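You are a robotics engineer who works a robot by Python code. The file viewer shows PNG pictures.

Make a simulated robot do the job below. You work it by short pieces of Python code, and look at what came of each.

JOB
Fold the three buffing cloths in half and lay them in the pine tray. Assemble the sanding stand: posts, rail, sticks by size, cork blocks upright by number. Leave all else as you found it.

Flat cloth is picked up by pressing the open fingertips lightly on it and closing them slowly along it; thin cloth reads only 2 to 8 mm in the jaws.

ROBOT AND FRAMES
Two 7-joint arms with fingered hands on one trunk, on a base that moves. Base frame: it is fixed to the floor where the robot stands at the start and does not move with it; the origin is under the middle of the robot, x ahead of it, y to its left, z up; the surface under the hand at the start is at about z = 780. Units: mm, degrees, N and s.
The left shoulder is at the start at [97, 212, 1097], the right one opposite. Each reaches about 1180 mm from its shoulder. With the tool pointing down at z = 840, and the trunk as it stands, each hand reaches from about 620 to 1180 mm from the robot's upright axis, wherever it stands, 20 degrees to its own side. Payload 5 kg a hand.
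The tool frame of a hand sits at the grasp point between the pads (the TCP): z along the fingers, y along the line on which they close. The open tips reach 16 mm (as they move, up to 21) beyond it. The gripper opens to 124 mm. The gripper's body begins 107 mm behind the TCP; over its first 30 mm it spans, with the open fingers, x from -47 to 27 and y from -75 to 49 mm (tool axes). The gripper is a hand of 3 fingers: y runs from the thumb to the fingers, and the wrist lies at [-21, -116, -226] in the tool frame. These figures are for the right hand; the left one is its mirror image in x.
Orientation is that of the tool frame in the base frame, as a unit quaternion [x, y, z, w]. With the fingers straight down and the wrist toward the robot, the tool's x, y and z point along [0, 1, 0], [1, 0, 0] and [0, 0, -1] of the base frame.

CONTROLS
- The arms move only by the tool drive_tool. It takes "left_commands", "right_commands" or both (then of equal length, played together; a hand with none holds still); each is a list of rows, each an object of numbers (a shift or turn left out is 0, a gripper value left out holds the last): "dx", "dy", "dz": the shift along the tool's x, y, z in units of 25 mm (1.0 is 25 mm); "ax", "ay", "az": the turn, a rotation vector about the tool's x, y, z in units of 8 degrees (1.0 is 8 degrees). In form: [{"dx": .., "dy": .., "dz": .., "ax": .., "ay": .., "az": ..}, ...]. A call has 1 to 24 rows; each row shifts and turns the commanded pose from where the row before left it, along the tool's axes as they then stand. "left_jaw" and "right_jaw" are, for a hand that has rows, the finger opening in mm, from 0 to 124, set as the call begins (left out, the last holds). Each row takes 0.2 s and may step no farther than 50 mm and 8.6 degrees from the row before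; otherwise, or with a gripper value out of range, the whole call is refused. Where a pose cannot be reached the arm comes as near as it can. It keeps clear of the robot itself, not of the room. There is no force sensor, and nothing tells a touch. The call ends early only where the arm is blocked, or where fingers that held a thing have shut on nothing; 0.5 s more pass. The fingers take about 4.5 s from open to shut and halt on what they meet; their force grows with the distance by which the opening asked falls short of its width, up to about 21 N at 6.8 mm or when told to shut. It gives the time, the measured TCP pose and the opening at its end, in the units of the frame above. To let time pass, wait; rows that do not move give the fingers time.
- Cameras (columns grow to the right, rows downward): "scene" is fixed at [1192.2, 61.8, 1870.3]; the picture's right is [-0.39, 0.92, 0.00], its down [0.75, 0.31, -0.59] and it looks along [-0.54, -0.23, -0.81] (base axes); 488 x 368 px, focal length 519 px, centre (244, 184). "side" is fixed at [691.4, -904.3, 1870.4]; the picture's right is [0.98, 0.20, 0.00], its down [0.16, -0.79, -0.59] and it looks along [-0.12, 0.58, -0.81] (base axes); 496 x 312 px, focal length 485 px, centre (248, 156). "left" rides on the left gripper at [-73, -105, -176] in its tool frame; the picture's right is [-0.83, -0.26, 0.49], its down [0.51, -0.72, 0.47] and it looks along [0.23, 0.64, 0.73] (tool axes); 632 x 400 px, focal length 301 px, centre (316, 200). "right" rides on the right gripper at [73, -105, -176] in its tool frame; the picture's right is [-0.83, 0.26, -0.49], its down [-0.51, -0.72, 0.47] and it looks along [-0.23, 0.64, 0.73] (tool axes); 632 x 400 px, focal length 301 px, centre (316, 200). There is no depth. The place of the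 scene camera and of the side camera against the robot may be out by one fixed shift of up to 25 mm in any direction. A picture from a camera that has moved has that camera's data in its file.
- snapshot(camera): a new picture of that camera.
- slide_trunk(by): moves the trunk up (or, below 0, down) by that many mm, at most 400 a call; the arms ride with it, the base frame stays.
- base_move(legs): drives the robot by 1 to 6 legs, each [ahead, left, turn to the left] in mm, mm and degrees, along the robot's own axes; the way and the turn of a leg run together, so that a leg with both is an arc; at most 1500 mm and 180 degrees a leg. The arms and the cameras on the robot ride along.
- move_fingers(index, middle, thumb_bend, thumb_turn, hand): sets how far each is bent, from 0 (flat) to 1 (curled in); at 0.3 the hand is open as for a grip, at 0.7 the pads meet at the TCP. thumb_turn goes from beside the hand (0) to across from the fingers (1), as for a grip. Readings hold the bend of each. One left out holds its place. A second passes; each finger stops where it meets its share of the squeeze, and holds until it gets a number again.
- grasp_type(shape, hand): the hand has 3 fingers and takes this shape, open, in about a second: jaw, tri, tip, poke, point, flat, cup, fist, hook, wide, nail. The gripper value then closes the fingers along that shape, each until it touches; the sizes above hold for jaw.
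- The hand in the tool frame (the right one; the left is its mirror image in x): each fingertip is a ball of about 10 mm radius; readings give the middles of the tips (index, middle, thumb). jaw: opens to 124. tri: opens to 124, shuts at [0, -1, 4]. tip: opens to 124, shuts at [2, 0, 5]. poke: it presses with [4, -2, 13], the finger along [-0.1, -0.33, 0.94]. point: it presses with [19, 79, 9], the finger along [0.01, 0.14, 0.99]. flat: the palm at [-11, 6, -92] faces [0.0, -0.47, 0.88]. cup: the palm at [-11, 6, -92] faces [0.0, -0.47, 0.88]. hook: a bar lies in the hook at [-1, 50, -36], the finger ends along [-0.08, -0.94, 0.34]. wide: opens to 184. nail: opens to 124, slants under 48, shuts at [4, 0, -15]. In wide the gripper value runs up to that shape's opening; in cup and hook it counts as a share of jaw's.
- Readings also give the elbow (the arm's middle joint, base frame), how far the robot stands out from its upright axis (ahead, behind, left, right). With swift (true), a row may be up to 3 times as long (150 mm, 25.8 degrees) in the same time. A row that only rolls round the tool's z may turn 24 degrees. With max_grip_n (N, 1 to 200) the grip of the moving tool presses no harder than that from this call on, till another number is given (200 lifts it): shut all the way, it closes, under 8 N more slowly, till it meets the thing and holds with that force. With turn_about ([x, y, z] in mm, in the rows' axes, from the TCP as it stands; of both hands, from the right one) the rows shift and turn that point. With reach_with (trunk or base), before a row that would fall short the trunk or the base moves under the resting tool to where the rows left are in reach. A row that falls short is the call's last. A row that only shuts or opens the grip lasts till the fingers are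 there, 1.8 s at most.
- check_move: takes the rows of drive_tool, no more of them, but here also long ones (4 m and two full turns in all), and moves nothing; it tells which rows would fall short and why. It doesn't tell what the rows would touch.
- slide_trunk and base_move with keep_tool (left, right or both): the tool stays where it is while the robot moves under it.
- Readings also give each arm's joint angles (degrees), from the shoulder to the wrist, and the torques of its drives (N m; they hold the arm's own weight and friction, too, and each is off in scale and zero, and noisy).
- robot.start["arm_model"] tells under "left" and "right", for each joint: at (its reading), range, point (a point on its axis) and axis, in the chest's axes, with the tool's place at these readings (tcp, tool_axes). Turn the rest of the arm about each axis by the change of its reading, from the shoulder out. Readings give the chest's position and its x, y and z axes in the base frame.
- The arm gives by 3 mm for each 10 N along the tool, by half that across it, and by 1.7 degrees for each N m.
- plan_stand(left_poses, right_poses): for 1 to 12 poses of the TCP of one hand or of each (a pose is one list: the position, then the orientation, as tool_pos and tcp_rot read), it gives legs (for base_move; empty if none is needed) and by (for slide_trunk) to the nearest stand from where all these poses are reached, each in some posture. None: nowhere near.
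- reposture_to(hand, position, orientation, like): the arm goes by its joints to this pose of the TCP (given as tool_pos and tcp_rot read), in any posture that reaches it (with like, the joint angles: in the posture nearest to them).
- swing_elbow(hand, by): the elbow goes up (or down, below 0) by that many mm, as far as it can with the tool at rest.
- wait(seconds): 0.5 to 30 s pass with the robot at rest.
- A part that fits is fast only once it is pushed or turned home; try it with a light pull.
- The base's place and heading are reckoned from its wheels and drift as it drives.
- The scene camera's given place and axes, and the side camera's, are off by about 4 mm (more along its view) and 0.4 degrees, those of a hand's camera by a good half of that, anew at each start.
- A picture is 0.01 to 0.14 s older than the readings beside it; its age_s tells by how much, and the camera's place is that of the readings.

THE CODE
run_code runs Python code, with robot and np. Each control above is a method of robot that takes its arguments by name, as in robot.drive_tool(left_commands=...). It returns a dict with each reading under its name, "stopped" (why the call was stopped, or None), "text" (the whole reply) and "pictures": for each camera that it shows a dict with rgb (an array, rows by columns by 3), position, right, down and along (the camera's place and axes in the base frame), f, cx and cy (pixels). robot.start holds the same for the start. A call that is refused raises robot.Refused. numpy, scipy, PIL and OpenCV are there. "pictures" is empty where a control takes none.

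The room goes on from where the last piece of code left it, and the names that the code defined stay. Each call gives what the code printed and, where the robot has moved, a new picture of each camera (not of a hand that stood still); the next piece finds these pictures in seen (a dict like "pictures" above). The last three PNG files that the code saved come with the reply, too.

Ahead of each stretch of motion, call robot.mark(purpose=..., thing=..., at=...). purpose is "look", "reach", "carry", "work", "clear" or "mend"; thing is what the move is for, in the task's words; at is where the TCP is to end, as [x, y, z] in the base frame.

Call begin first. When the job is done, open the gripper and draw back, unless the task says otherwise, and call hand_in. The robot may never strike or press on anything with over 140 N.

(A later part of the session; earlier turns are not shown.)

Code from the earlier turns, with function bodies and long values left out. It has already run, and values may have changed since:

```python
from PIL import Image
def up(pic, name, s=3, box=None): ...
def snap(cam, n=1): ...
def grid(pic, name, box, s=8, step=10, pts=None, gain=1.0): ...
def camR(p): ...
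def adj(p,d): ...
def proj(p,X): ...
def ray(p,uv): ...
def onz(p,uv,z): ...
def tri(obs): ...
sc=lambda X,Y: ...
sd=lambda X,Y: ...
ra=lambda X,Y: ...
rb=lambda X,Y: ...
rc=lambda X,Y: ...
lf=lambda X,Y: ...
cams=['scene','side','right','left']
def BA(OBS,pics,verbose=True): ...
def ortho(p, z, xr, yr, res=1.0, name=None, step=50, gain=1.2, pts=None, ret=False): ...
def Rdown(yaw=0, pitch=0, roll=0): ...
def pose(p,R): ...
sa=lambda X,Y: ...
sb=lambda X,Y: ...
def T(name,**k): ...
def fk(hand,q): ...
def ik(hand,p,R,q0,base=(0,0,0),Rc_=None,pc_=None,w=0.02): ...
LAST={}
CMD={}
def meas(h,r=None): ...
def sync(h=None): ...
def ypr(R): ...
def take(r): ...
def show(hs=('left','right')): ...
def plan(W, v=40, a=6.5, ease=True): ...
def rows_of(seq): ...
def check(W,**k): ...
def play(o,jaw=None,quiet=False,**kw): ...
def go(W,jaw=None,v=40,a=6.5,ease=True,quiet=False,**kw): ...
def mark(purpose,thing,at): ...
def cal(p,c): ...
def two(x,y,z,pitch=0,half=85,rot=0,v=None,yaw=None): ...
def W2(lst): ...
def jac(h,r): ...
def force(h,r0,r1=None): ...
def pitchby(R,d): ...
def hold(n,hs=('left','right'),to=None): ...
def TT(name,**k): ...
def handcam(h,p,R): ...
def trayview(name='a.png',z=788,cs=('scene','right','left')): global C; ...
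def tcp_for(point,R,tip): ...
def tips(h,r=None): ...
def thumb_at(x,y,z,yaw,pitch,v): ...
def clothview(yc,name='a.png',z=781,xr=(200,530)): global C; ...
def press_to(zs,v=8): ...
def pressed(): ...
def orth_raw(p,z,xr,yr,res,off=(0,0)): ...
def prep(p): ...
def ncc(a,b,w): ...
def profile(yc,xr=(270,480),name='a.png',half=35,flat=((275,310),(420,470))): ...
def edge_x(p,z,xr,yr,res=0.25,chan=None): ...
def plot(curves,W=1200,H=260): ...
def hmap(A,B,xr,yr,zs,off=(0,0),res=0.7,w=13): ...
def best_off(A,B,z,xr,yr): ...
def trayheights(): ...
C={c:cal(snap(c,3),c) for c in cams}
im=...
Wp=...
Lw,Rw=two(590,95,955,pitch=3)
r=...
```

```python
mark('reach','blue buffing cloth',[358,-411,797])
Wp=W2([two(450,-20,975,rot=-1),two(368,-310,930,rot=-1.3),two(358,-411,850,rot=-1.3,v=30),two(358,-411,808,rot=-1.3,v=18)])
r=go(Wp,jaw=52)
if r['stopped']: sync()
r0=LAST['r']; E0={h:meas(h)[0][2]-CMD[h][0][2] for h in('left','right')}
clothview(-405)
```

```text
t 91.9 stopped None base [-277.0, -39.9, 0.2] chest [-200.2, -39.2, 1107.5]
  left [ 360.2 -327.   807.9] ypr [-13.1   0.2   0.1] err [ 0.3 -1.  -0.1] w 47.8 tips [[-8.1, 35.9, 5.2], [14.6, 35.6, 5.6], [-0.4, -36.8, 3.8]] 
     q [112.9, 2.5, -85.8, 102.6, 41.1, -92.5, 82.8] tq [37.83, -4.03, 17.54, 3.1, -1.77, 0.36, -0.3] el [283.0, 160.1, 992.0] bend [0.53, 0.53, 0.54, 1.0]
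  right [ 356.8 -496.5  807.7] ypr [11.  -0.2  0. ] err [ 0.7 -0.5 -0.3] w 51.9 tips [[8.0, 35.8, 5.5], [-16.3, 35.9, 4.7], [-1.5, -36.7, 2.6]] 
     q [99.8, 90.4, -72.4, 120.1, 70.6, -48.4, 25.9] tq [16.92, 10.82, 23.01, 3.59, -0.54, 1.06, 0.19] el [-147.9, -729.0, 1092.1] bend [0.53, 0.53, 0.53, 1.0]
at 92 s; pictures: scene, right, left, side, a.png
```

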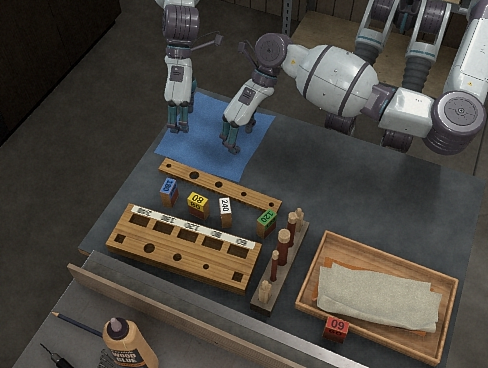

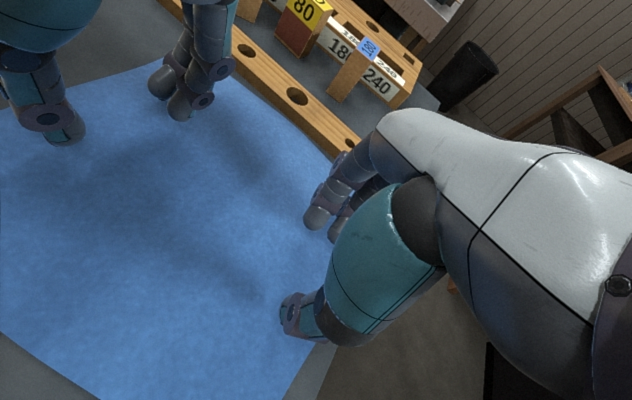

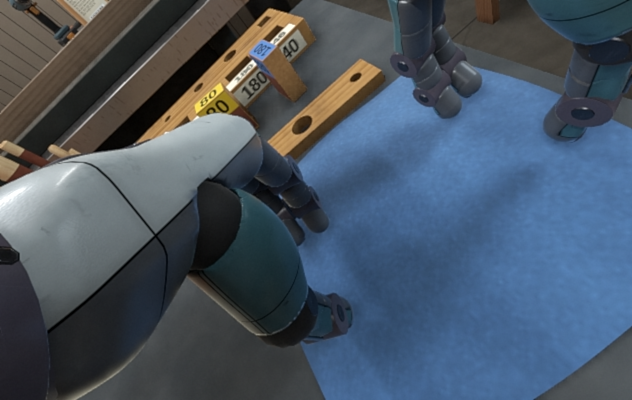

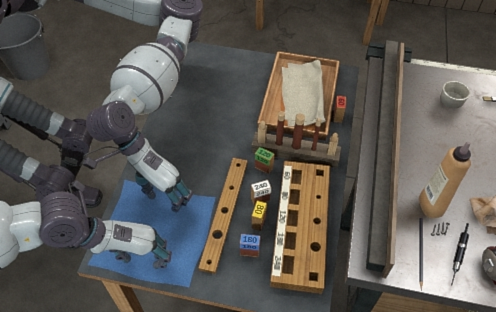

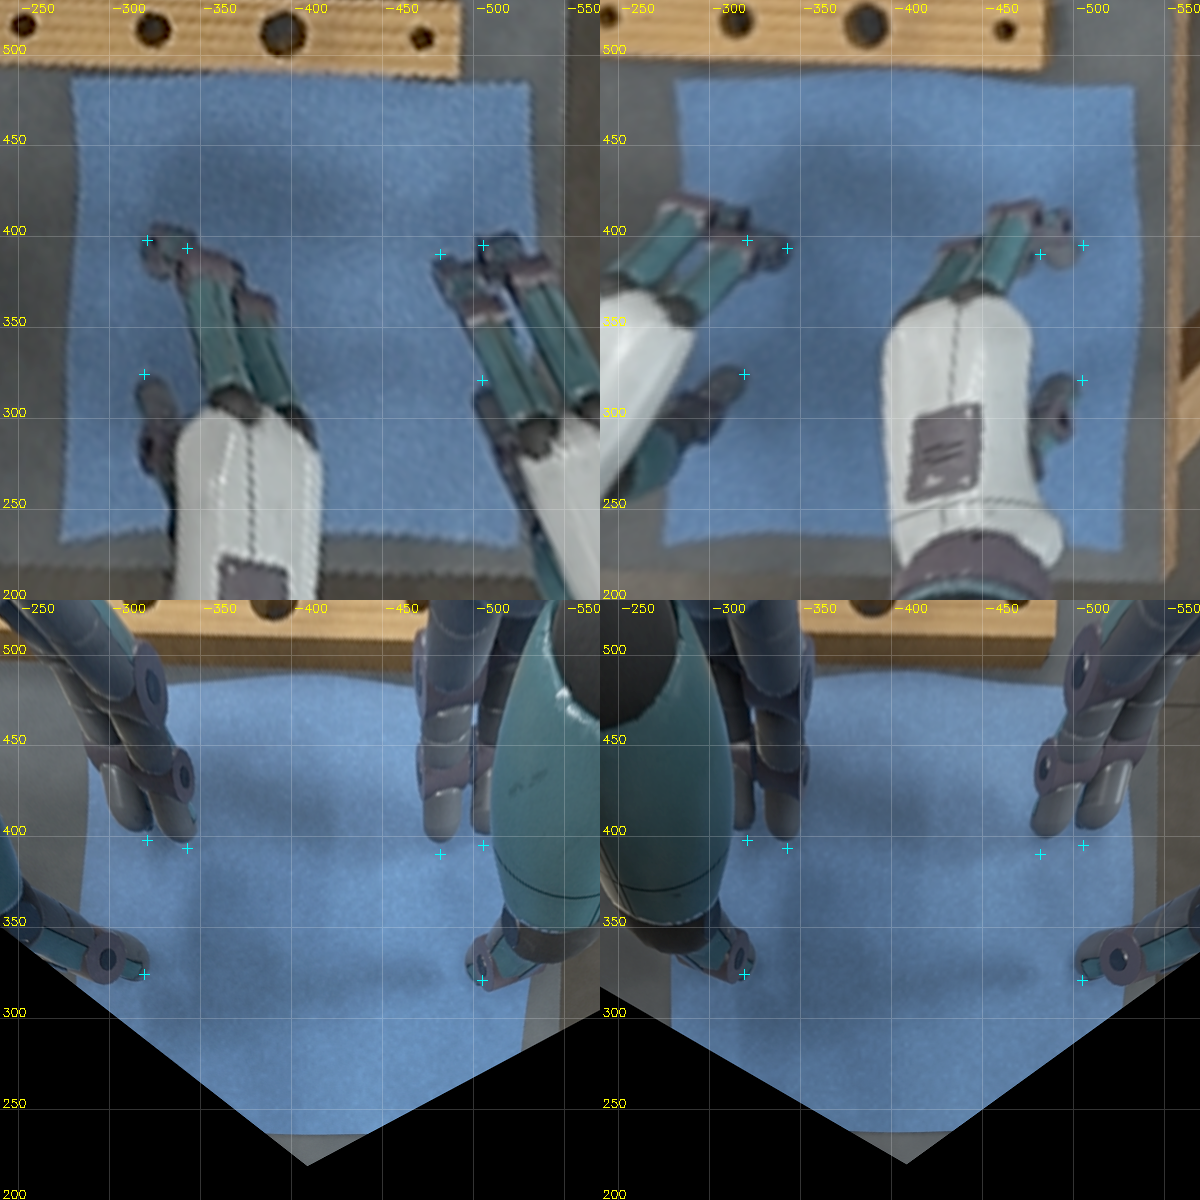

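```python
mark('work','blue buffing cloth',[358,-411,796])
r=go({'left':[(np.r_[CMD['left'][0][:2],796.5],CMD['left'][1],8)],'right':[(np.r_[CMD['right'][0][:2],795.2],pitchby(CMD['right'][1],0.8),8)]})
print(pressed(),{h:force(h,r0) for h in('left','right')})
```

```text
t 93.0 stopped None base [-277.1, -39.9, 0.2] chest [-200.7, -38.9, 1107.5]
  left [ 360.1 -326.7  798.2] ypr [-13.    0.4  -0. ] err [ 0.2 -0.7  1.7] w 48.1 tips [[-8.1, 35.9, 5.2], [14.6, 35.6, 5.6], [-0.4, -36.8, 3.8]] 
     q [112.1, 2.6, -86.3, 102.5, 40.1, -91.9, 83.0] tq [35.21, -3.57, 16.09, 3.37, -1.05, 0.0, -0.32] el [282.0, 161.0, 986.0] bend [0.53, 0.53, 0.54, 1.0]
  right [ 356.9 -496.2  795.9] ypr [10.5  0.8  0.2] err [ 0.8 -0.2  0.7] w 52.2 tips [[8.0, 35.8, 5.5], [-16.3, 35.9, 4.7], [-1.5, -36.7, 2.6]] 
     q [98.6, 90.5, -73.2, 120.2, 68.4, -46.1, 27.7] tq [15.88, 10.87, 21.6, 3.52, -0.19, 0.98, 0.09] el [-149.0, -729.1, 1090.9] bend [0.53, 0.53, 0.53, 1.0]
{'left': np.float64(1.8), 'right': np.float64(1.0)} {'left': array([ 1.6, -1.3,  2.8]), 'right': array([ 0.1, -0.5,  2. ])}
at 93 s; pictures: scene, right, left, side
```

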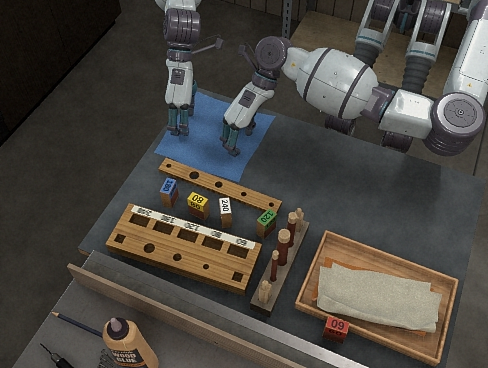

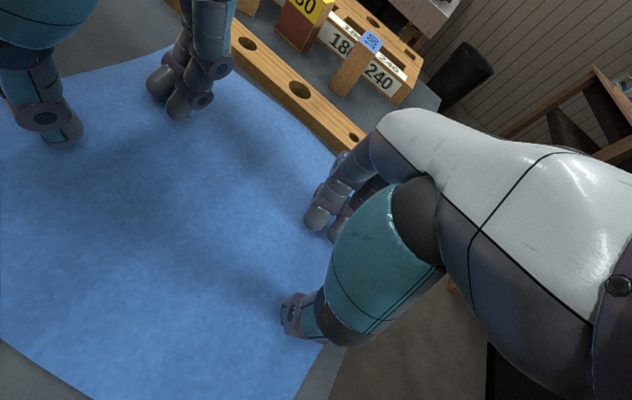

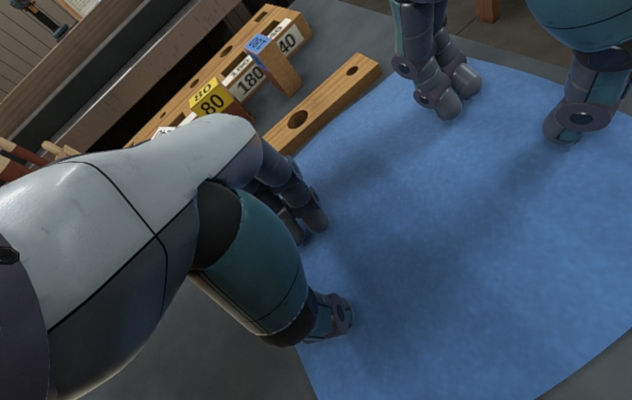

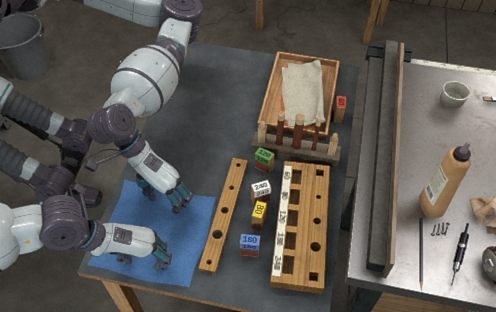

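```python
to={'left':(CMD['left'][0]+[0,0,0.2],pitchby(CMD['left'][1],0.1)),'right':(CMD['right'][0]+[0,0,-0.3],pitchby(CMD['right'][1],-0.3))}
r=play(hold(5,to=to),jaw=24); print(pressed())
STOP=bool(r['stopped'])
if STOP: sync()
clothview(-405)
grid(C['right'],'b.png',(0,30,340,330),s=4,step=20,gain=1.3)
grid(C['left'],'c.png',(280,50,620,350),s=4,step=20,gain=1.6)
```

```text
STOPPED stopped in row 5 (right hand): the held thing left the tool; the commanded pose is now the measured one
clock: 95.4
left_tool_pos: [359.6, -326.6, 798.4]
left_tcp_rot: [0.783, 0.622, 0.002, 0.002]
left_width: 27.0
left_shape: jaw
left_bend: [0.6, 0.62, 0.61, 1.0]
left_fingertips: [[-7.9, 24.7, 4.7], [15.6, 21.7, 4.8], [-0.3, -24.3, 3.2]]
left_joint angles: [112.2, 2.6, -86.2, 102.5, 40.3, -92.0, 82.9]
left_joint torques: [37.49, -5.27, 17.64, 3.67, -1.62, 0.18, -0.21]
left_elbow: [282.0, 161.0, 986.0]
right_tool_pos: [356.5, -496.1, 796.1]
right_tcp_rot: [0.639, 0.769, 0.003, 0.002]
right_width: 24.6
right_shape: jaw
right_bend: [0.63, 0.63, 0.62, 1.0]
right_fingertips: [[7.6, 21.4, 3.7], [-14.7, 20.9, 4.8], [0.0, -23.7, 3.7]]
right_joint angles: [98.6, 90.4, -73.0, 120.2, 68.6, -46.8, 27.6]
right_joint torques: [16.48, 11.03, 22.93, 3.23, -0.42, 1.08, 0.11]
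right_elbow: [-148.1, -728.9, 1091.0]
left joints allow a turn about the tool's z of: [230.0, -100.0]
right joints allow a turn about the tool's z of: [140.0, -190.0]
trunk travel left (down, up): [-285.0, 279.0]
robot x, y, heading: [-277.1, -39.9, 0.2]
stands out: [710.0, 300.0, 290.0, 770.0]
chest position: [-200.4, -39.1, 1107.4]
chest axes: [[0.8123, 0.0037, -0.5833], [-0.0046, 1.0, 0.0], [0.5833, 0.0027, 0.8123]]
stopped in row 5 (right hand): the held thing left the tool; the commanded pose is now the measured one
t 95.4 stopped stopped in row 5 (right hand): the held thing left the tool; the commanded pose is now the measured one base [-277.1, -39.9, 0.2] chest [-200.4, -39.1, 1107.4]
  left [ 359.6 -326.6  798.4] ypr [-13.1   0.3   0. ] err [-0.3 -0.6  1.7] w 27.0 tips [[-7.9, 24.7, 4.7], [15.6, 21.7, 4.8], [-0.3, -24.3, 3.2]] 
     q [112.2, 2.6, -86.2, 102.5, 40.3, -92.0, 82.9] tq [37.49, -5.27, 17.64, 3.67, -1.62, 0.18, -0.21] el [282.0, 161.0, 986.0] bend [0.6, 0.62, 0.61, 1.0]
  right [ 356.5 -496.1  796.1] ypr [10.6  0.4  0. ] err [ 0.4 -0.1  1.2] w 24.6 tips [[7.6, 21.4, 3.7], [-14.7, 20.9, 4.8], [0.0, -23.7, 3.7]] 
     q [98.6, 90.4, -73.0, 120.2, 68.6, -46.8, 27.6] tq [16.48, 11.03, 22.93, 3.23, -0.42, 1.08, 0.11] el [-148.1, -728.9, 1091.0] bend [0.63, 0.63, 0.62, 1.0]
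{'left': np.float64(1.8), 'right': np.float64(1.5)}
at 96 s; pictures: scene, right, left, side, a.png, b.png, c.png
```

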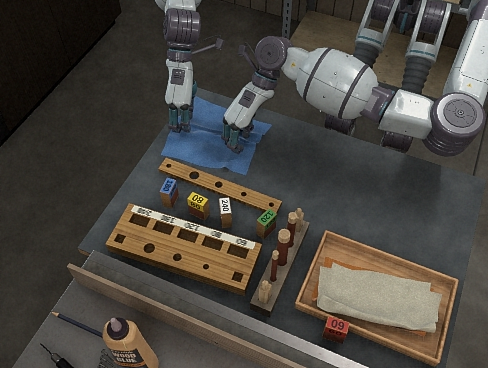

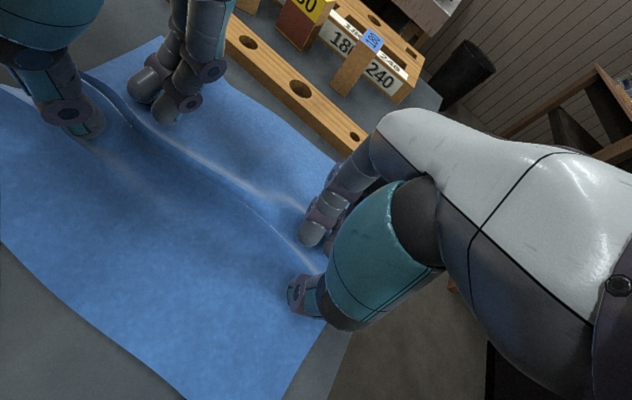

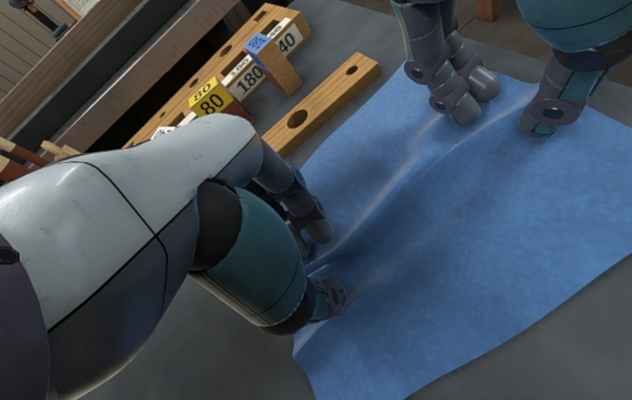

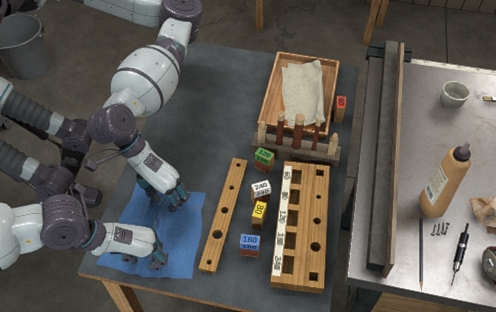

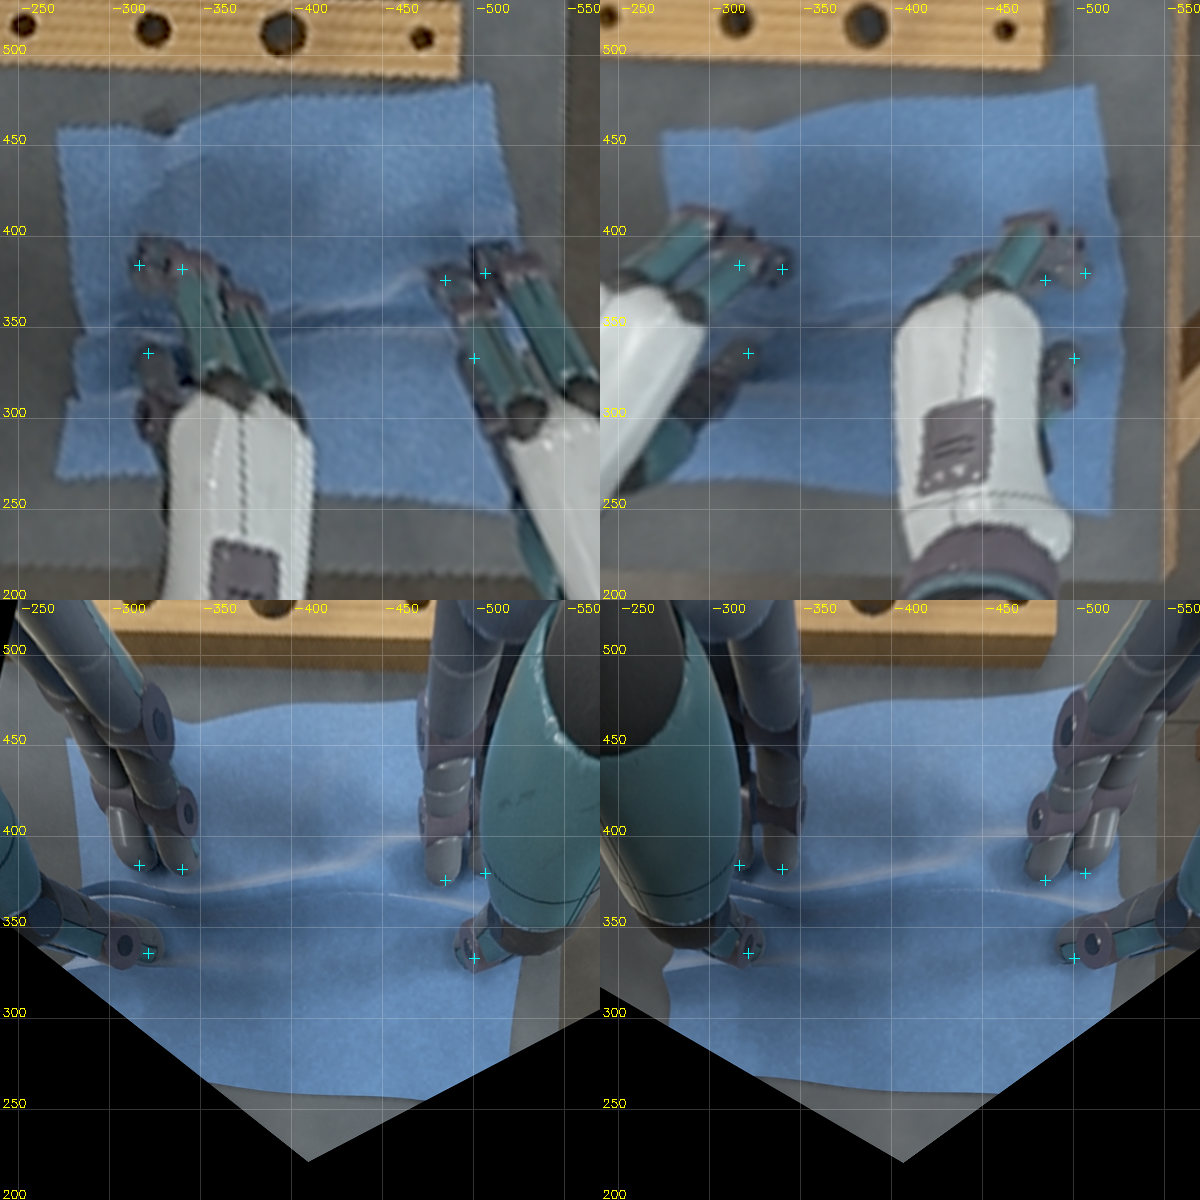

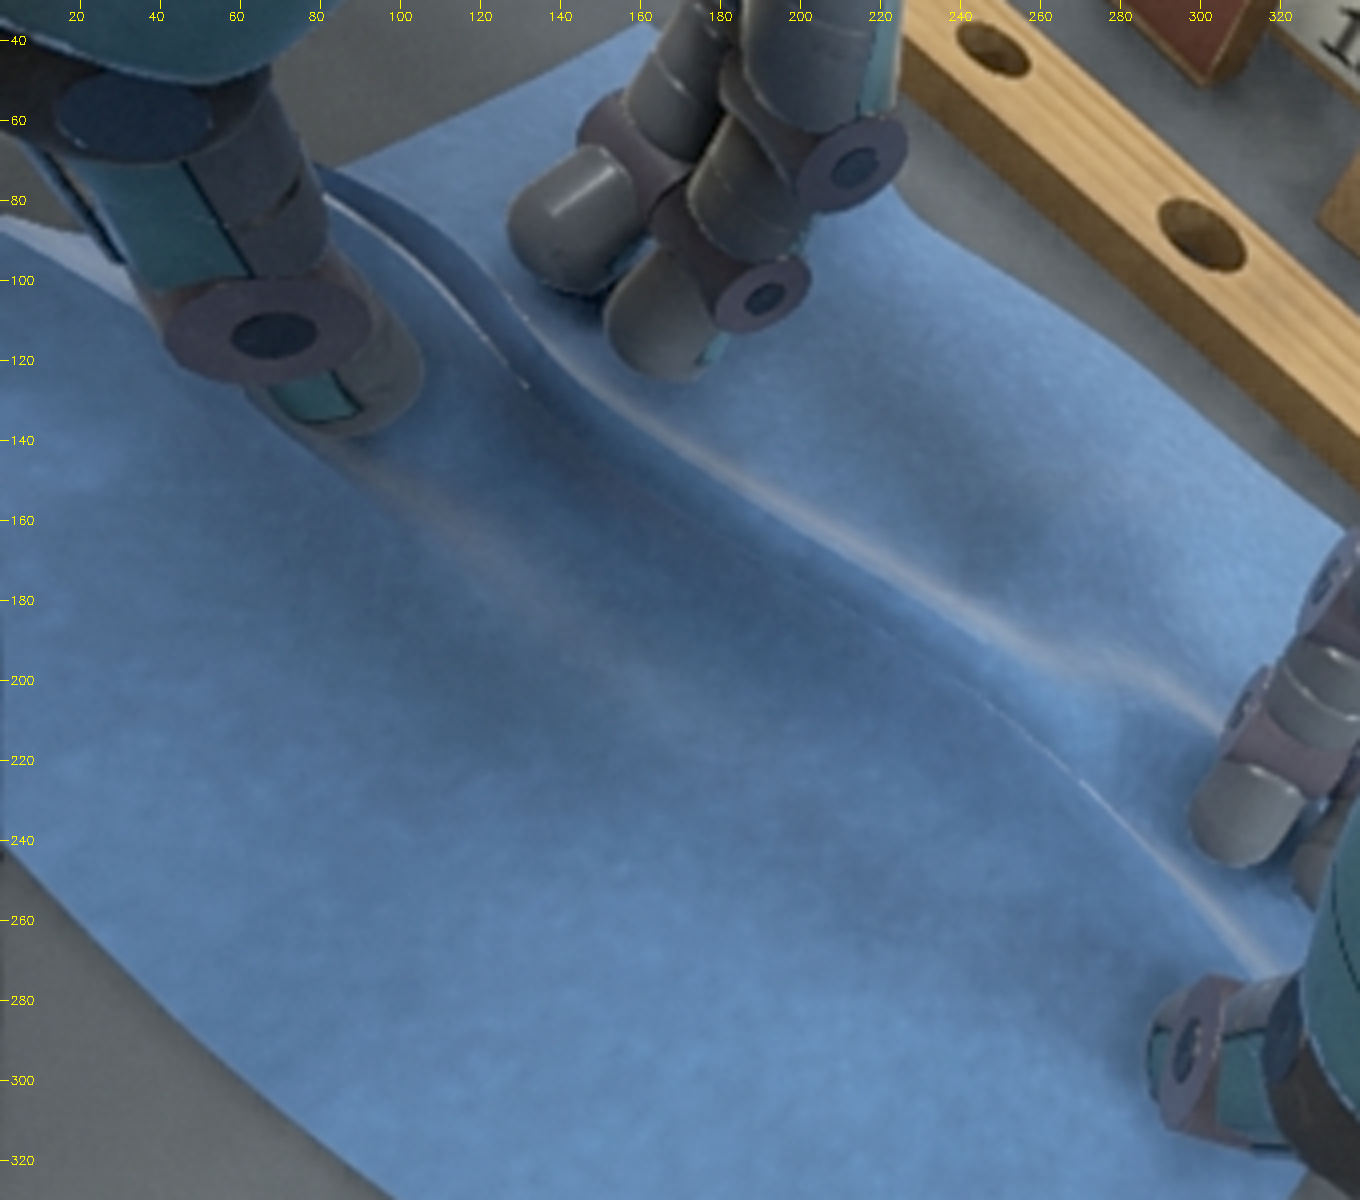

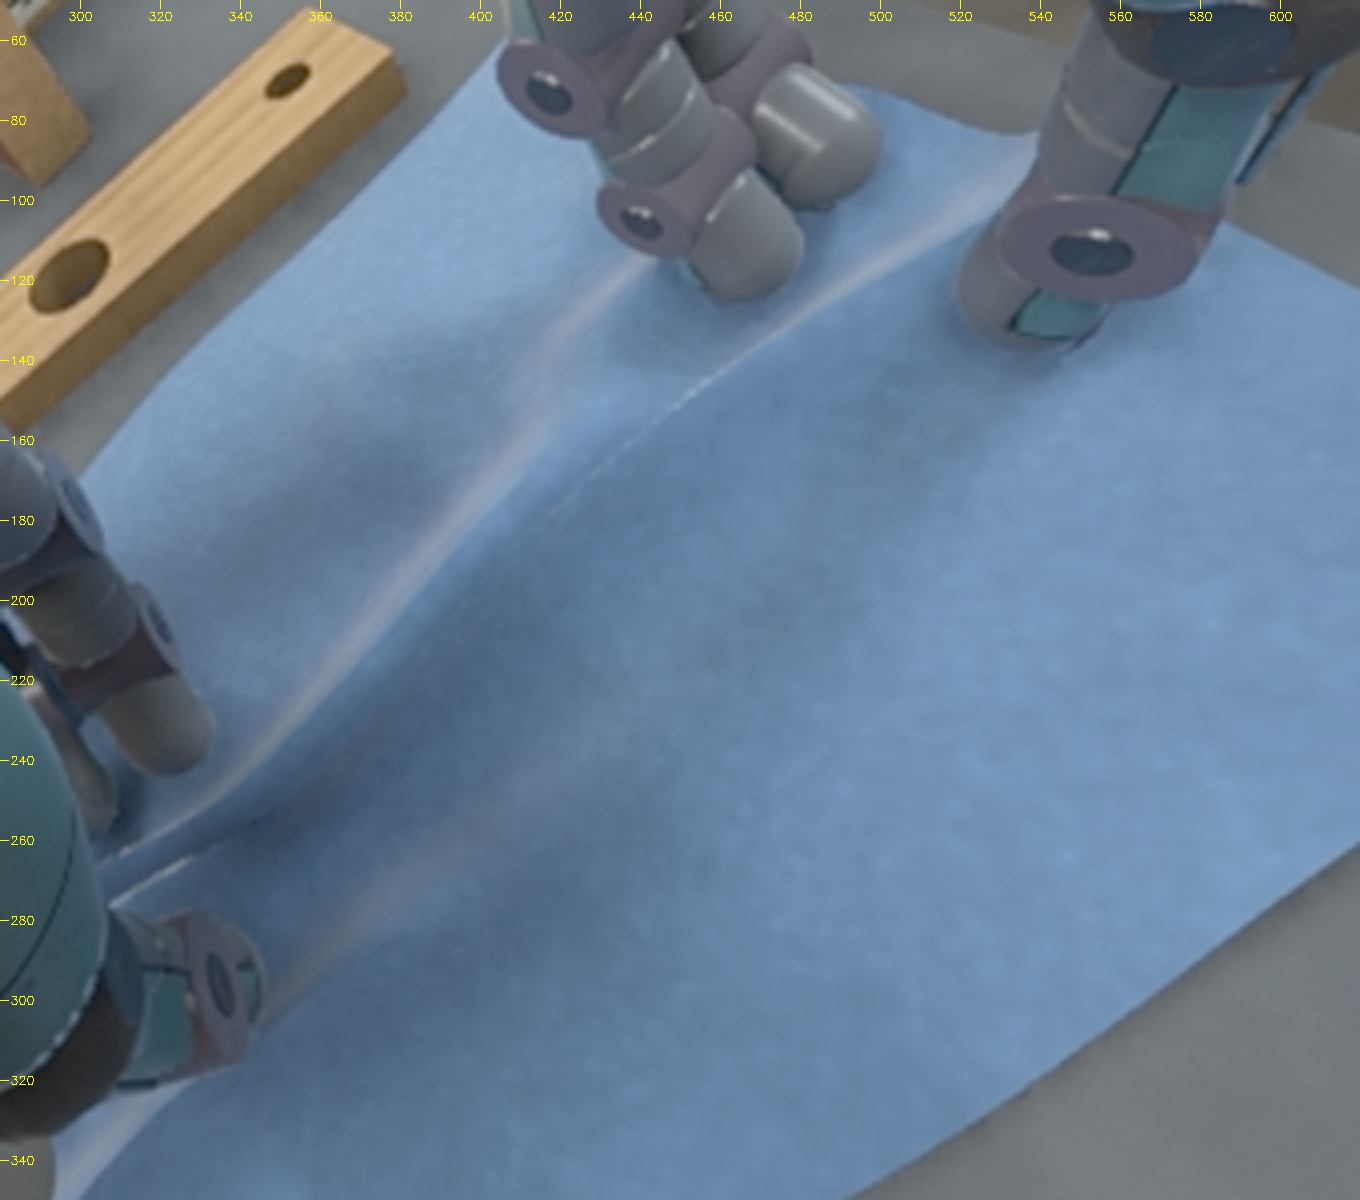

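```python
to={'left':(CMD['left'][0]+[0,0,-1.3],pitchby(CMD['left'][1],-0.1)),'right':(CMD['right'][0]+[0,0,-1.5],pitchby(CMD['right'][1],-0.9))}
r=play(hold(7,to=to),jaw=0)
if r['stopped']: sync()
clothview(-405)
grid(C['right'],'b.png',(0,30,340,330),s=4,step=20,gain=1.3)
grid(C['left'],'c.png',(280,50,620,350),s=4,step=20,gain=1.6)
```

```text
t 97.5 stopped None base [-277.1, -39.9, 0.2] chest [-200.9, -38.9, 1107.5]
  left [ 360.  -326.8  798.1] ypr [-13.1   0.4  -0. ] err [ 0.4 -0.2  1. ] w 24.1 tips [[-8.1, 21.0, 4.2], [15.6, 21.7, 4.8], [-0.3, -24.4, 3.4]] 
     q [112.1, 2.6, -86.3, 102.5, 40.1, -92.0, 82.9] tq [36.06, -4.33, 14.83, 3.91, -1.23, 0.2, -0.24] el [281.9, 161.0, 985.1] bend [0.62, 0.62, 0.62, 1.0]
  right [ 356.1 -496.1  795.7] ypr [10.5 -0.5 -0.1] err [-0.4  0.   1.1] w 0.0 tips [[9.4, 11.3, 4.4], [-15.3, 5.2, 4.9], [1.4, -6.4, 2.1]] 
     q [98.7, 90.0, -72.8, 120.0, 68.9, -48.0, 27.3] tq [15.41, 10.69, 21.41, 3.46, -0.32, 1.1, 0.18] el [-144.9, -729.1, 1090.2] bend [0.7, 0.71, 0.7, 1.0]
at 98 s; pictures: scene, right, side, a.png, b.png, c.png
```

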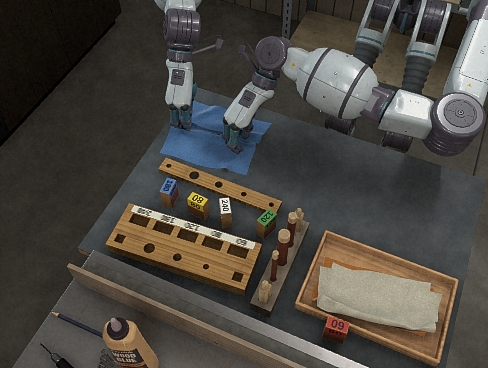

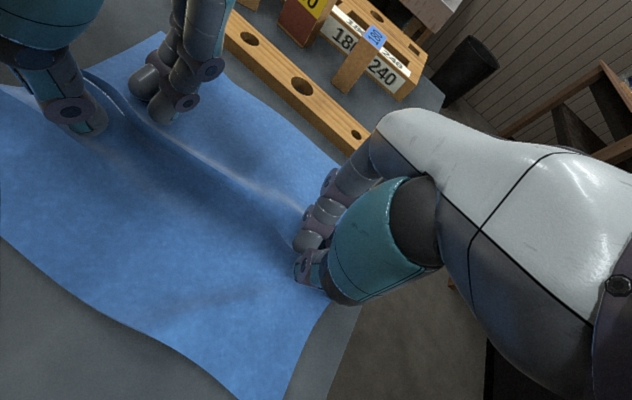

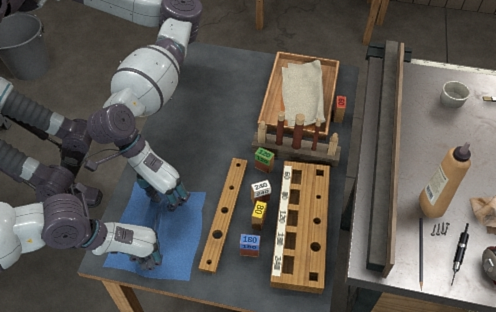

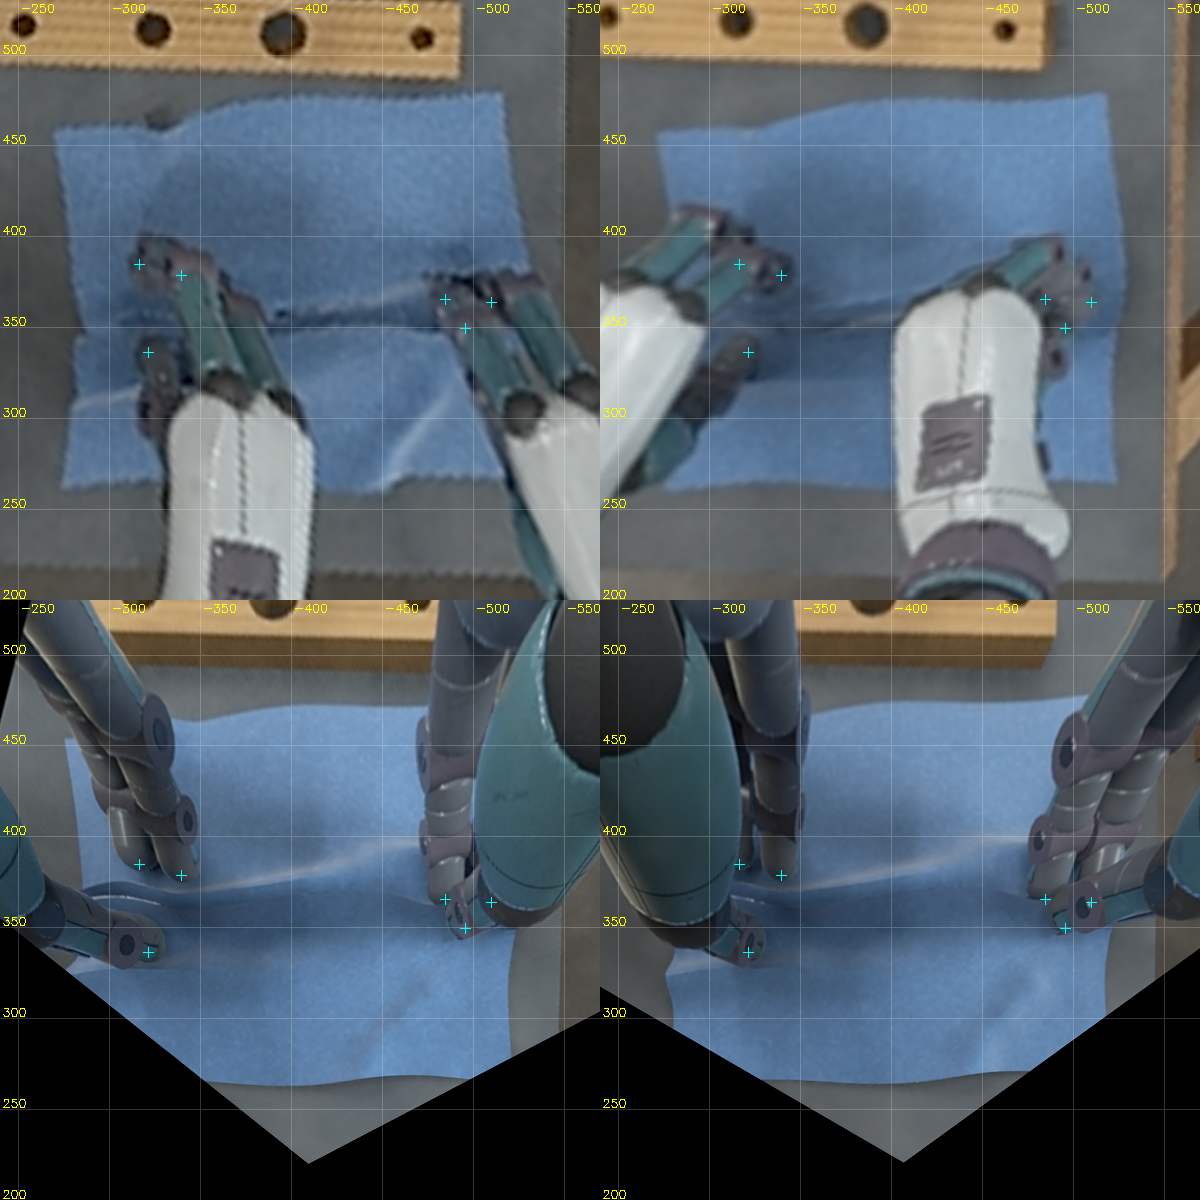

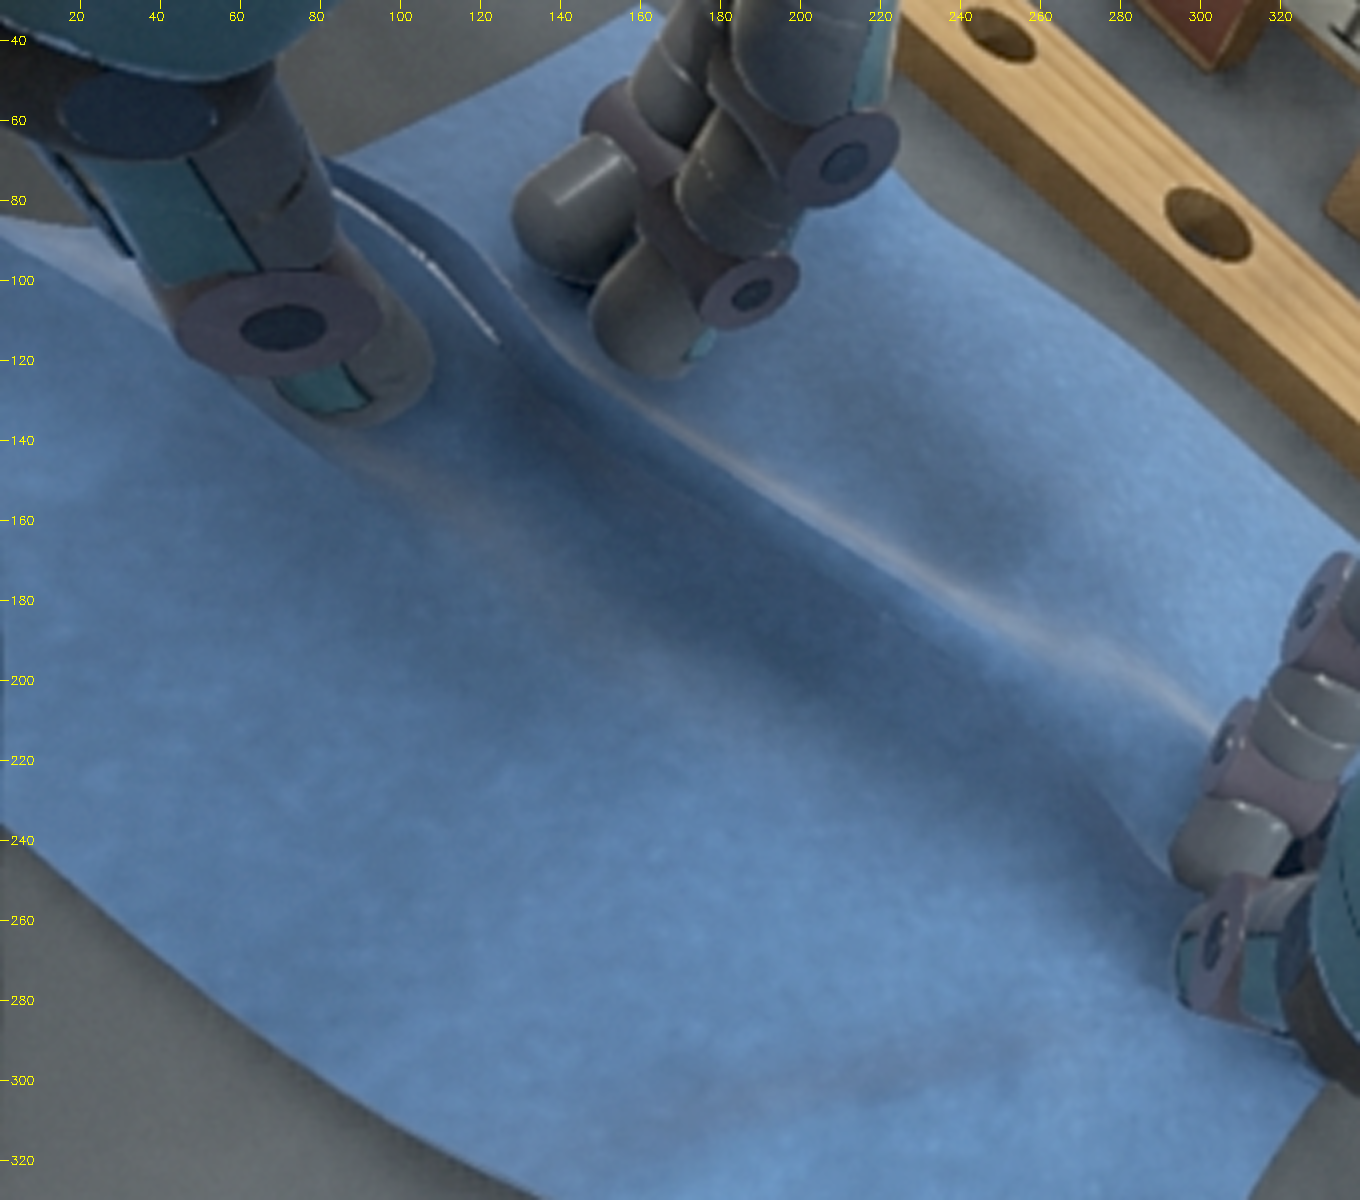

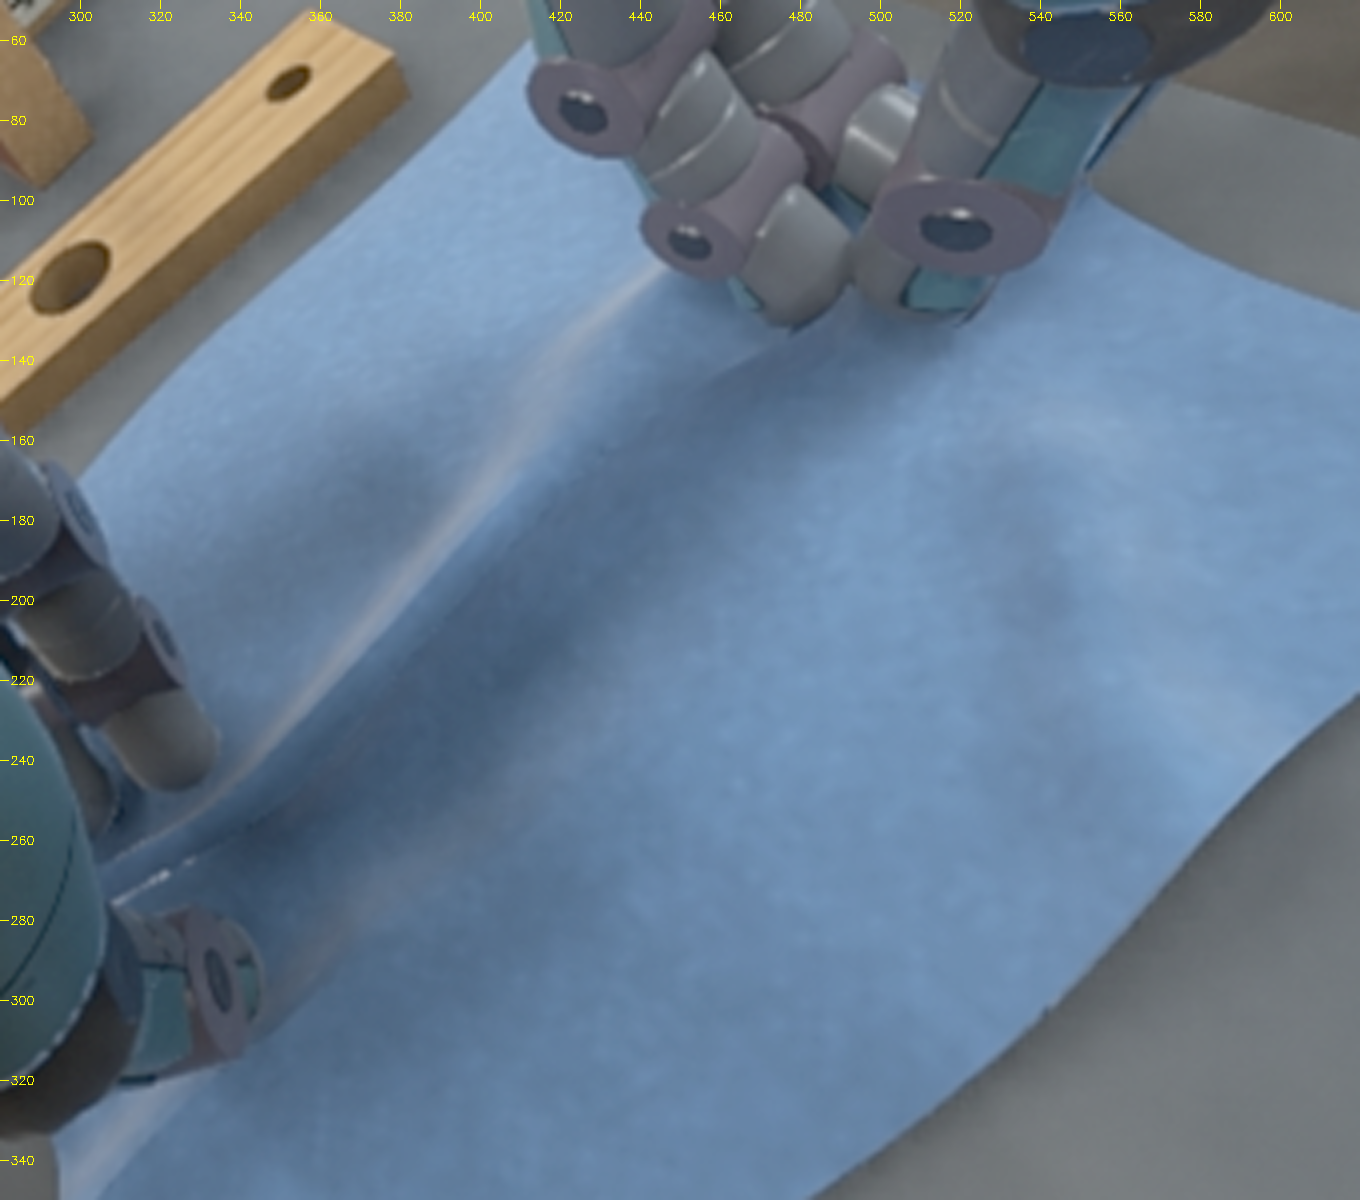

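```python
mark('mend','blue buffing cloth',[371,-494,795])
pR,RR=CMD['right']; yv=RR[:,1].copy(); yv[2]=0
o=plan({'right':[(pR+yv*5+[0,0,13],Rdown(10.7,0),8),(pR+yv*14+[0,0,12],Rdown(10.7,-0.3),8),(np.r_[(pR+yv*15)[:2],794.9],Rdown(10.7,-0.5),7)]})
o={h:[s[0]]+s for h,s in o.items()}
r=play(o,jaw=31)
if r['stopped']: sync()
clothview(-405)
grid(C['left'],'c.png',(280,50,620,350),s=4,step=20,gain=1.6)
```

```text
t 100.0 stopped None base [-277.1, -39.9, 0.2] chest [-200.9, -38.8, 1107.5]
  right [ 372.5 -493.3  796.4] ypr [10.6 -0.2 -0.1] err [1.3 0.1 1.5] w 29.3 tips [[8.2, 24.3, 4.9], [-15.0, 24.5, 4.7], [0.0, -26.6, 4.0]] 
     q [98.5, 88.0, -71.8, 118.3, 68.8, -48.7, 27.1] tq [15.52, 10.83, 20.48, 3.69, -0.17, 0.81, 0.11] el [-131.0, -728.0, 1082.8] bend [0.6, 0.6, 0.61, 1.0]
at 100 s; pictures: scene, right, side, a.png, c.png
```

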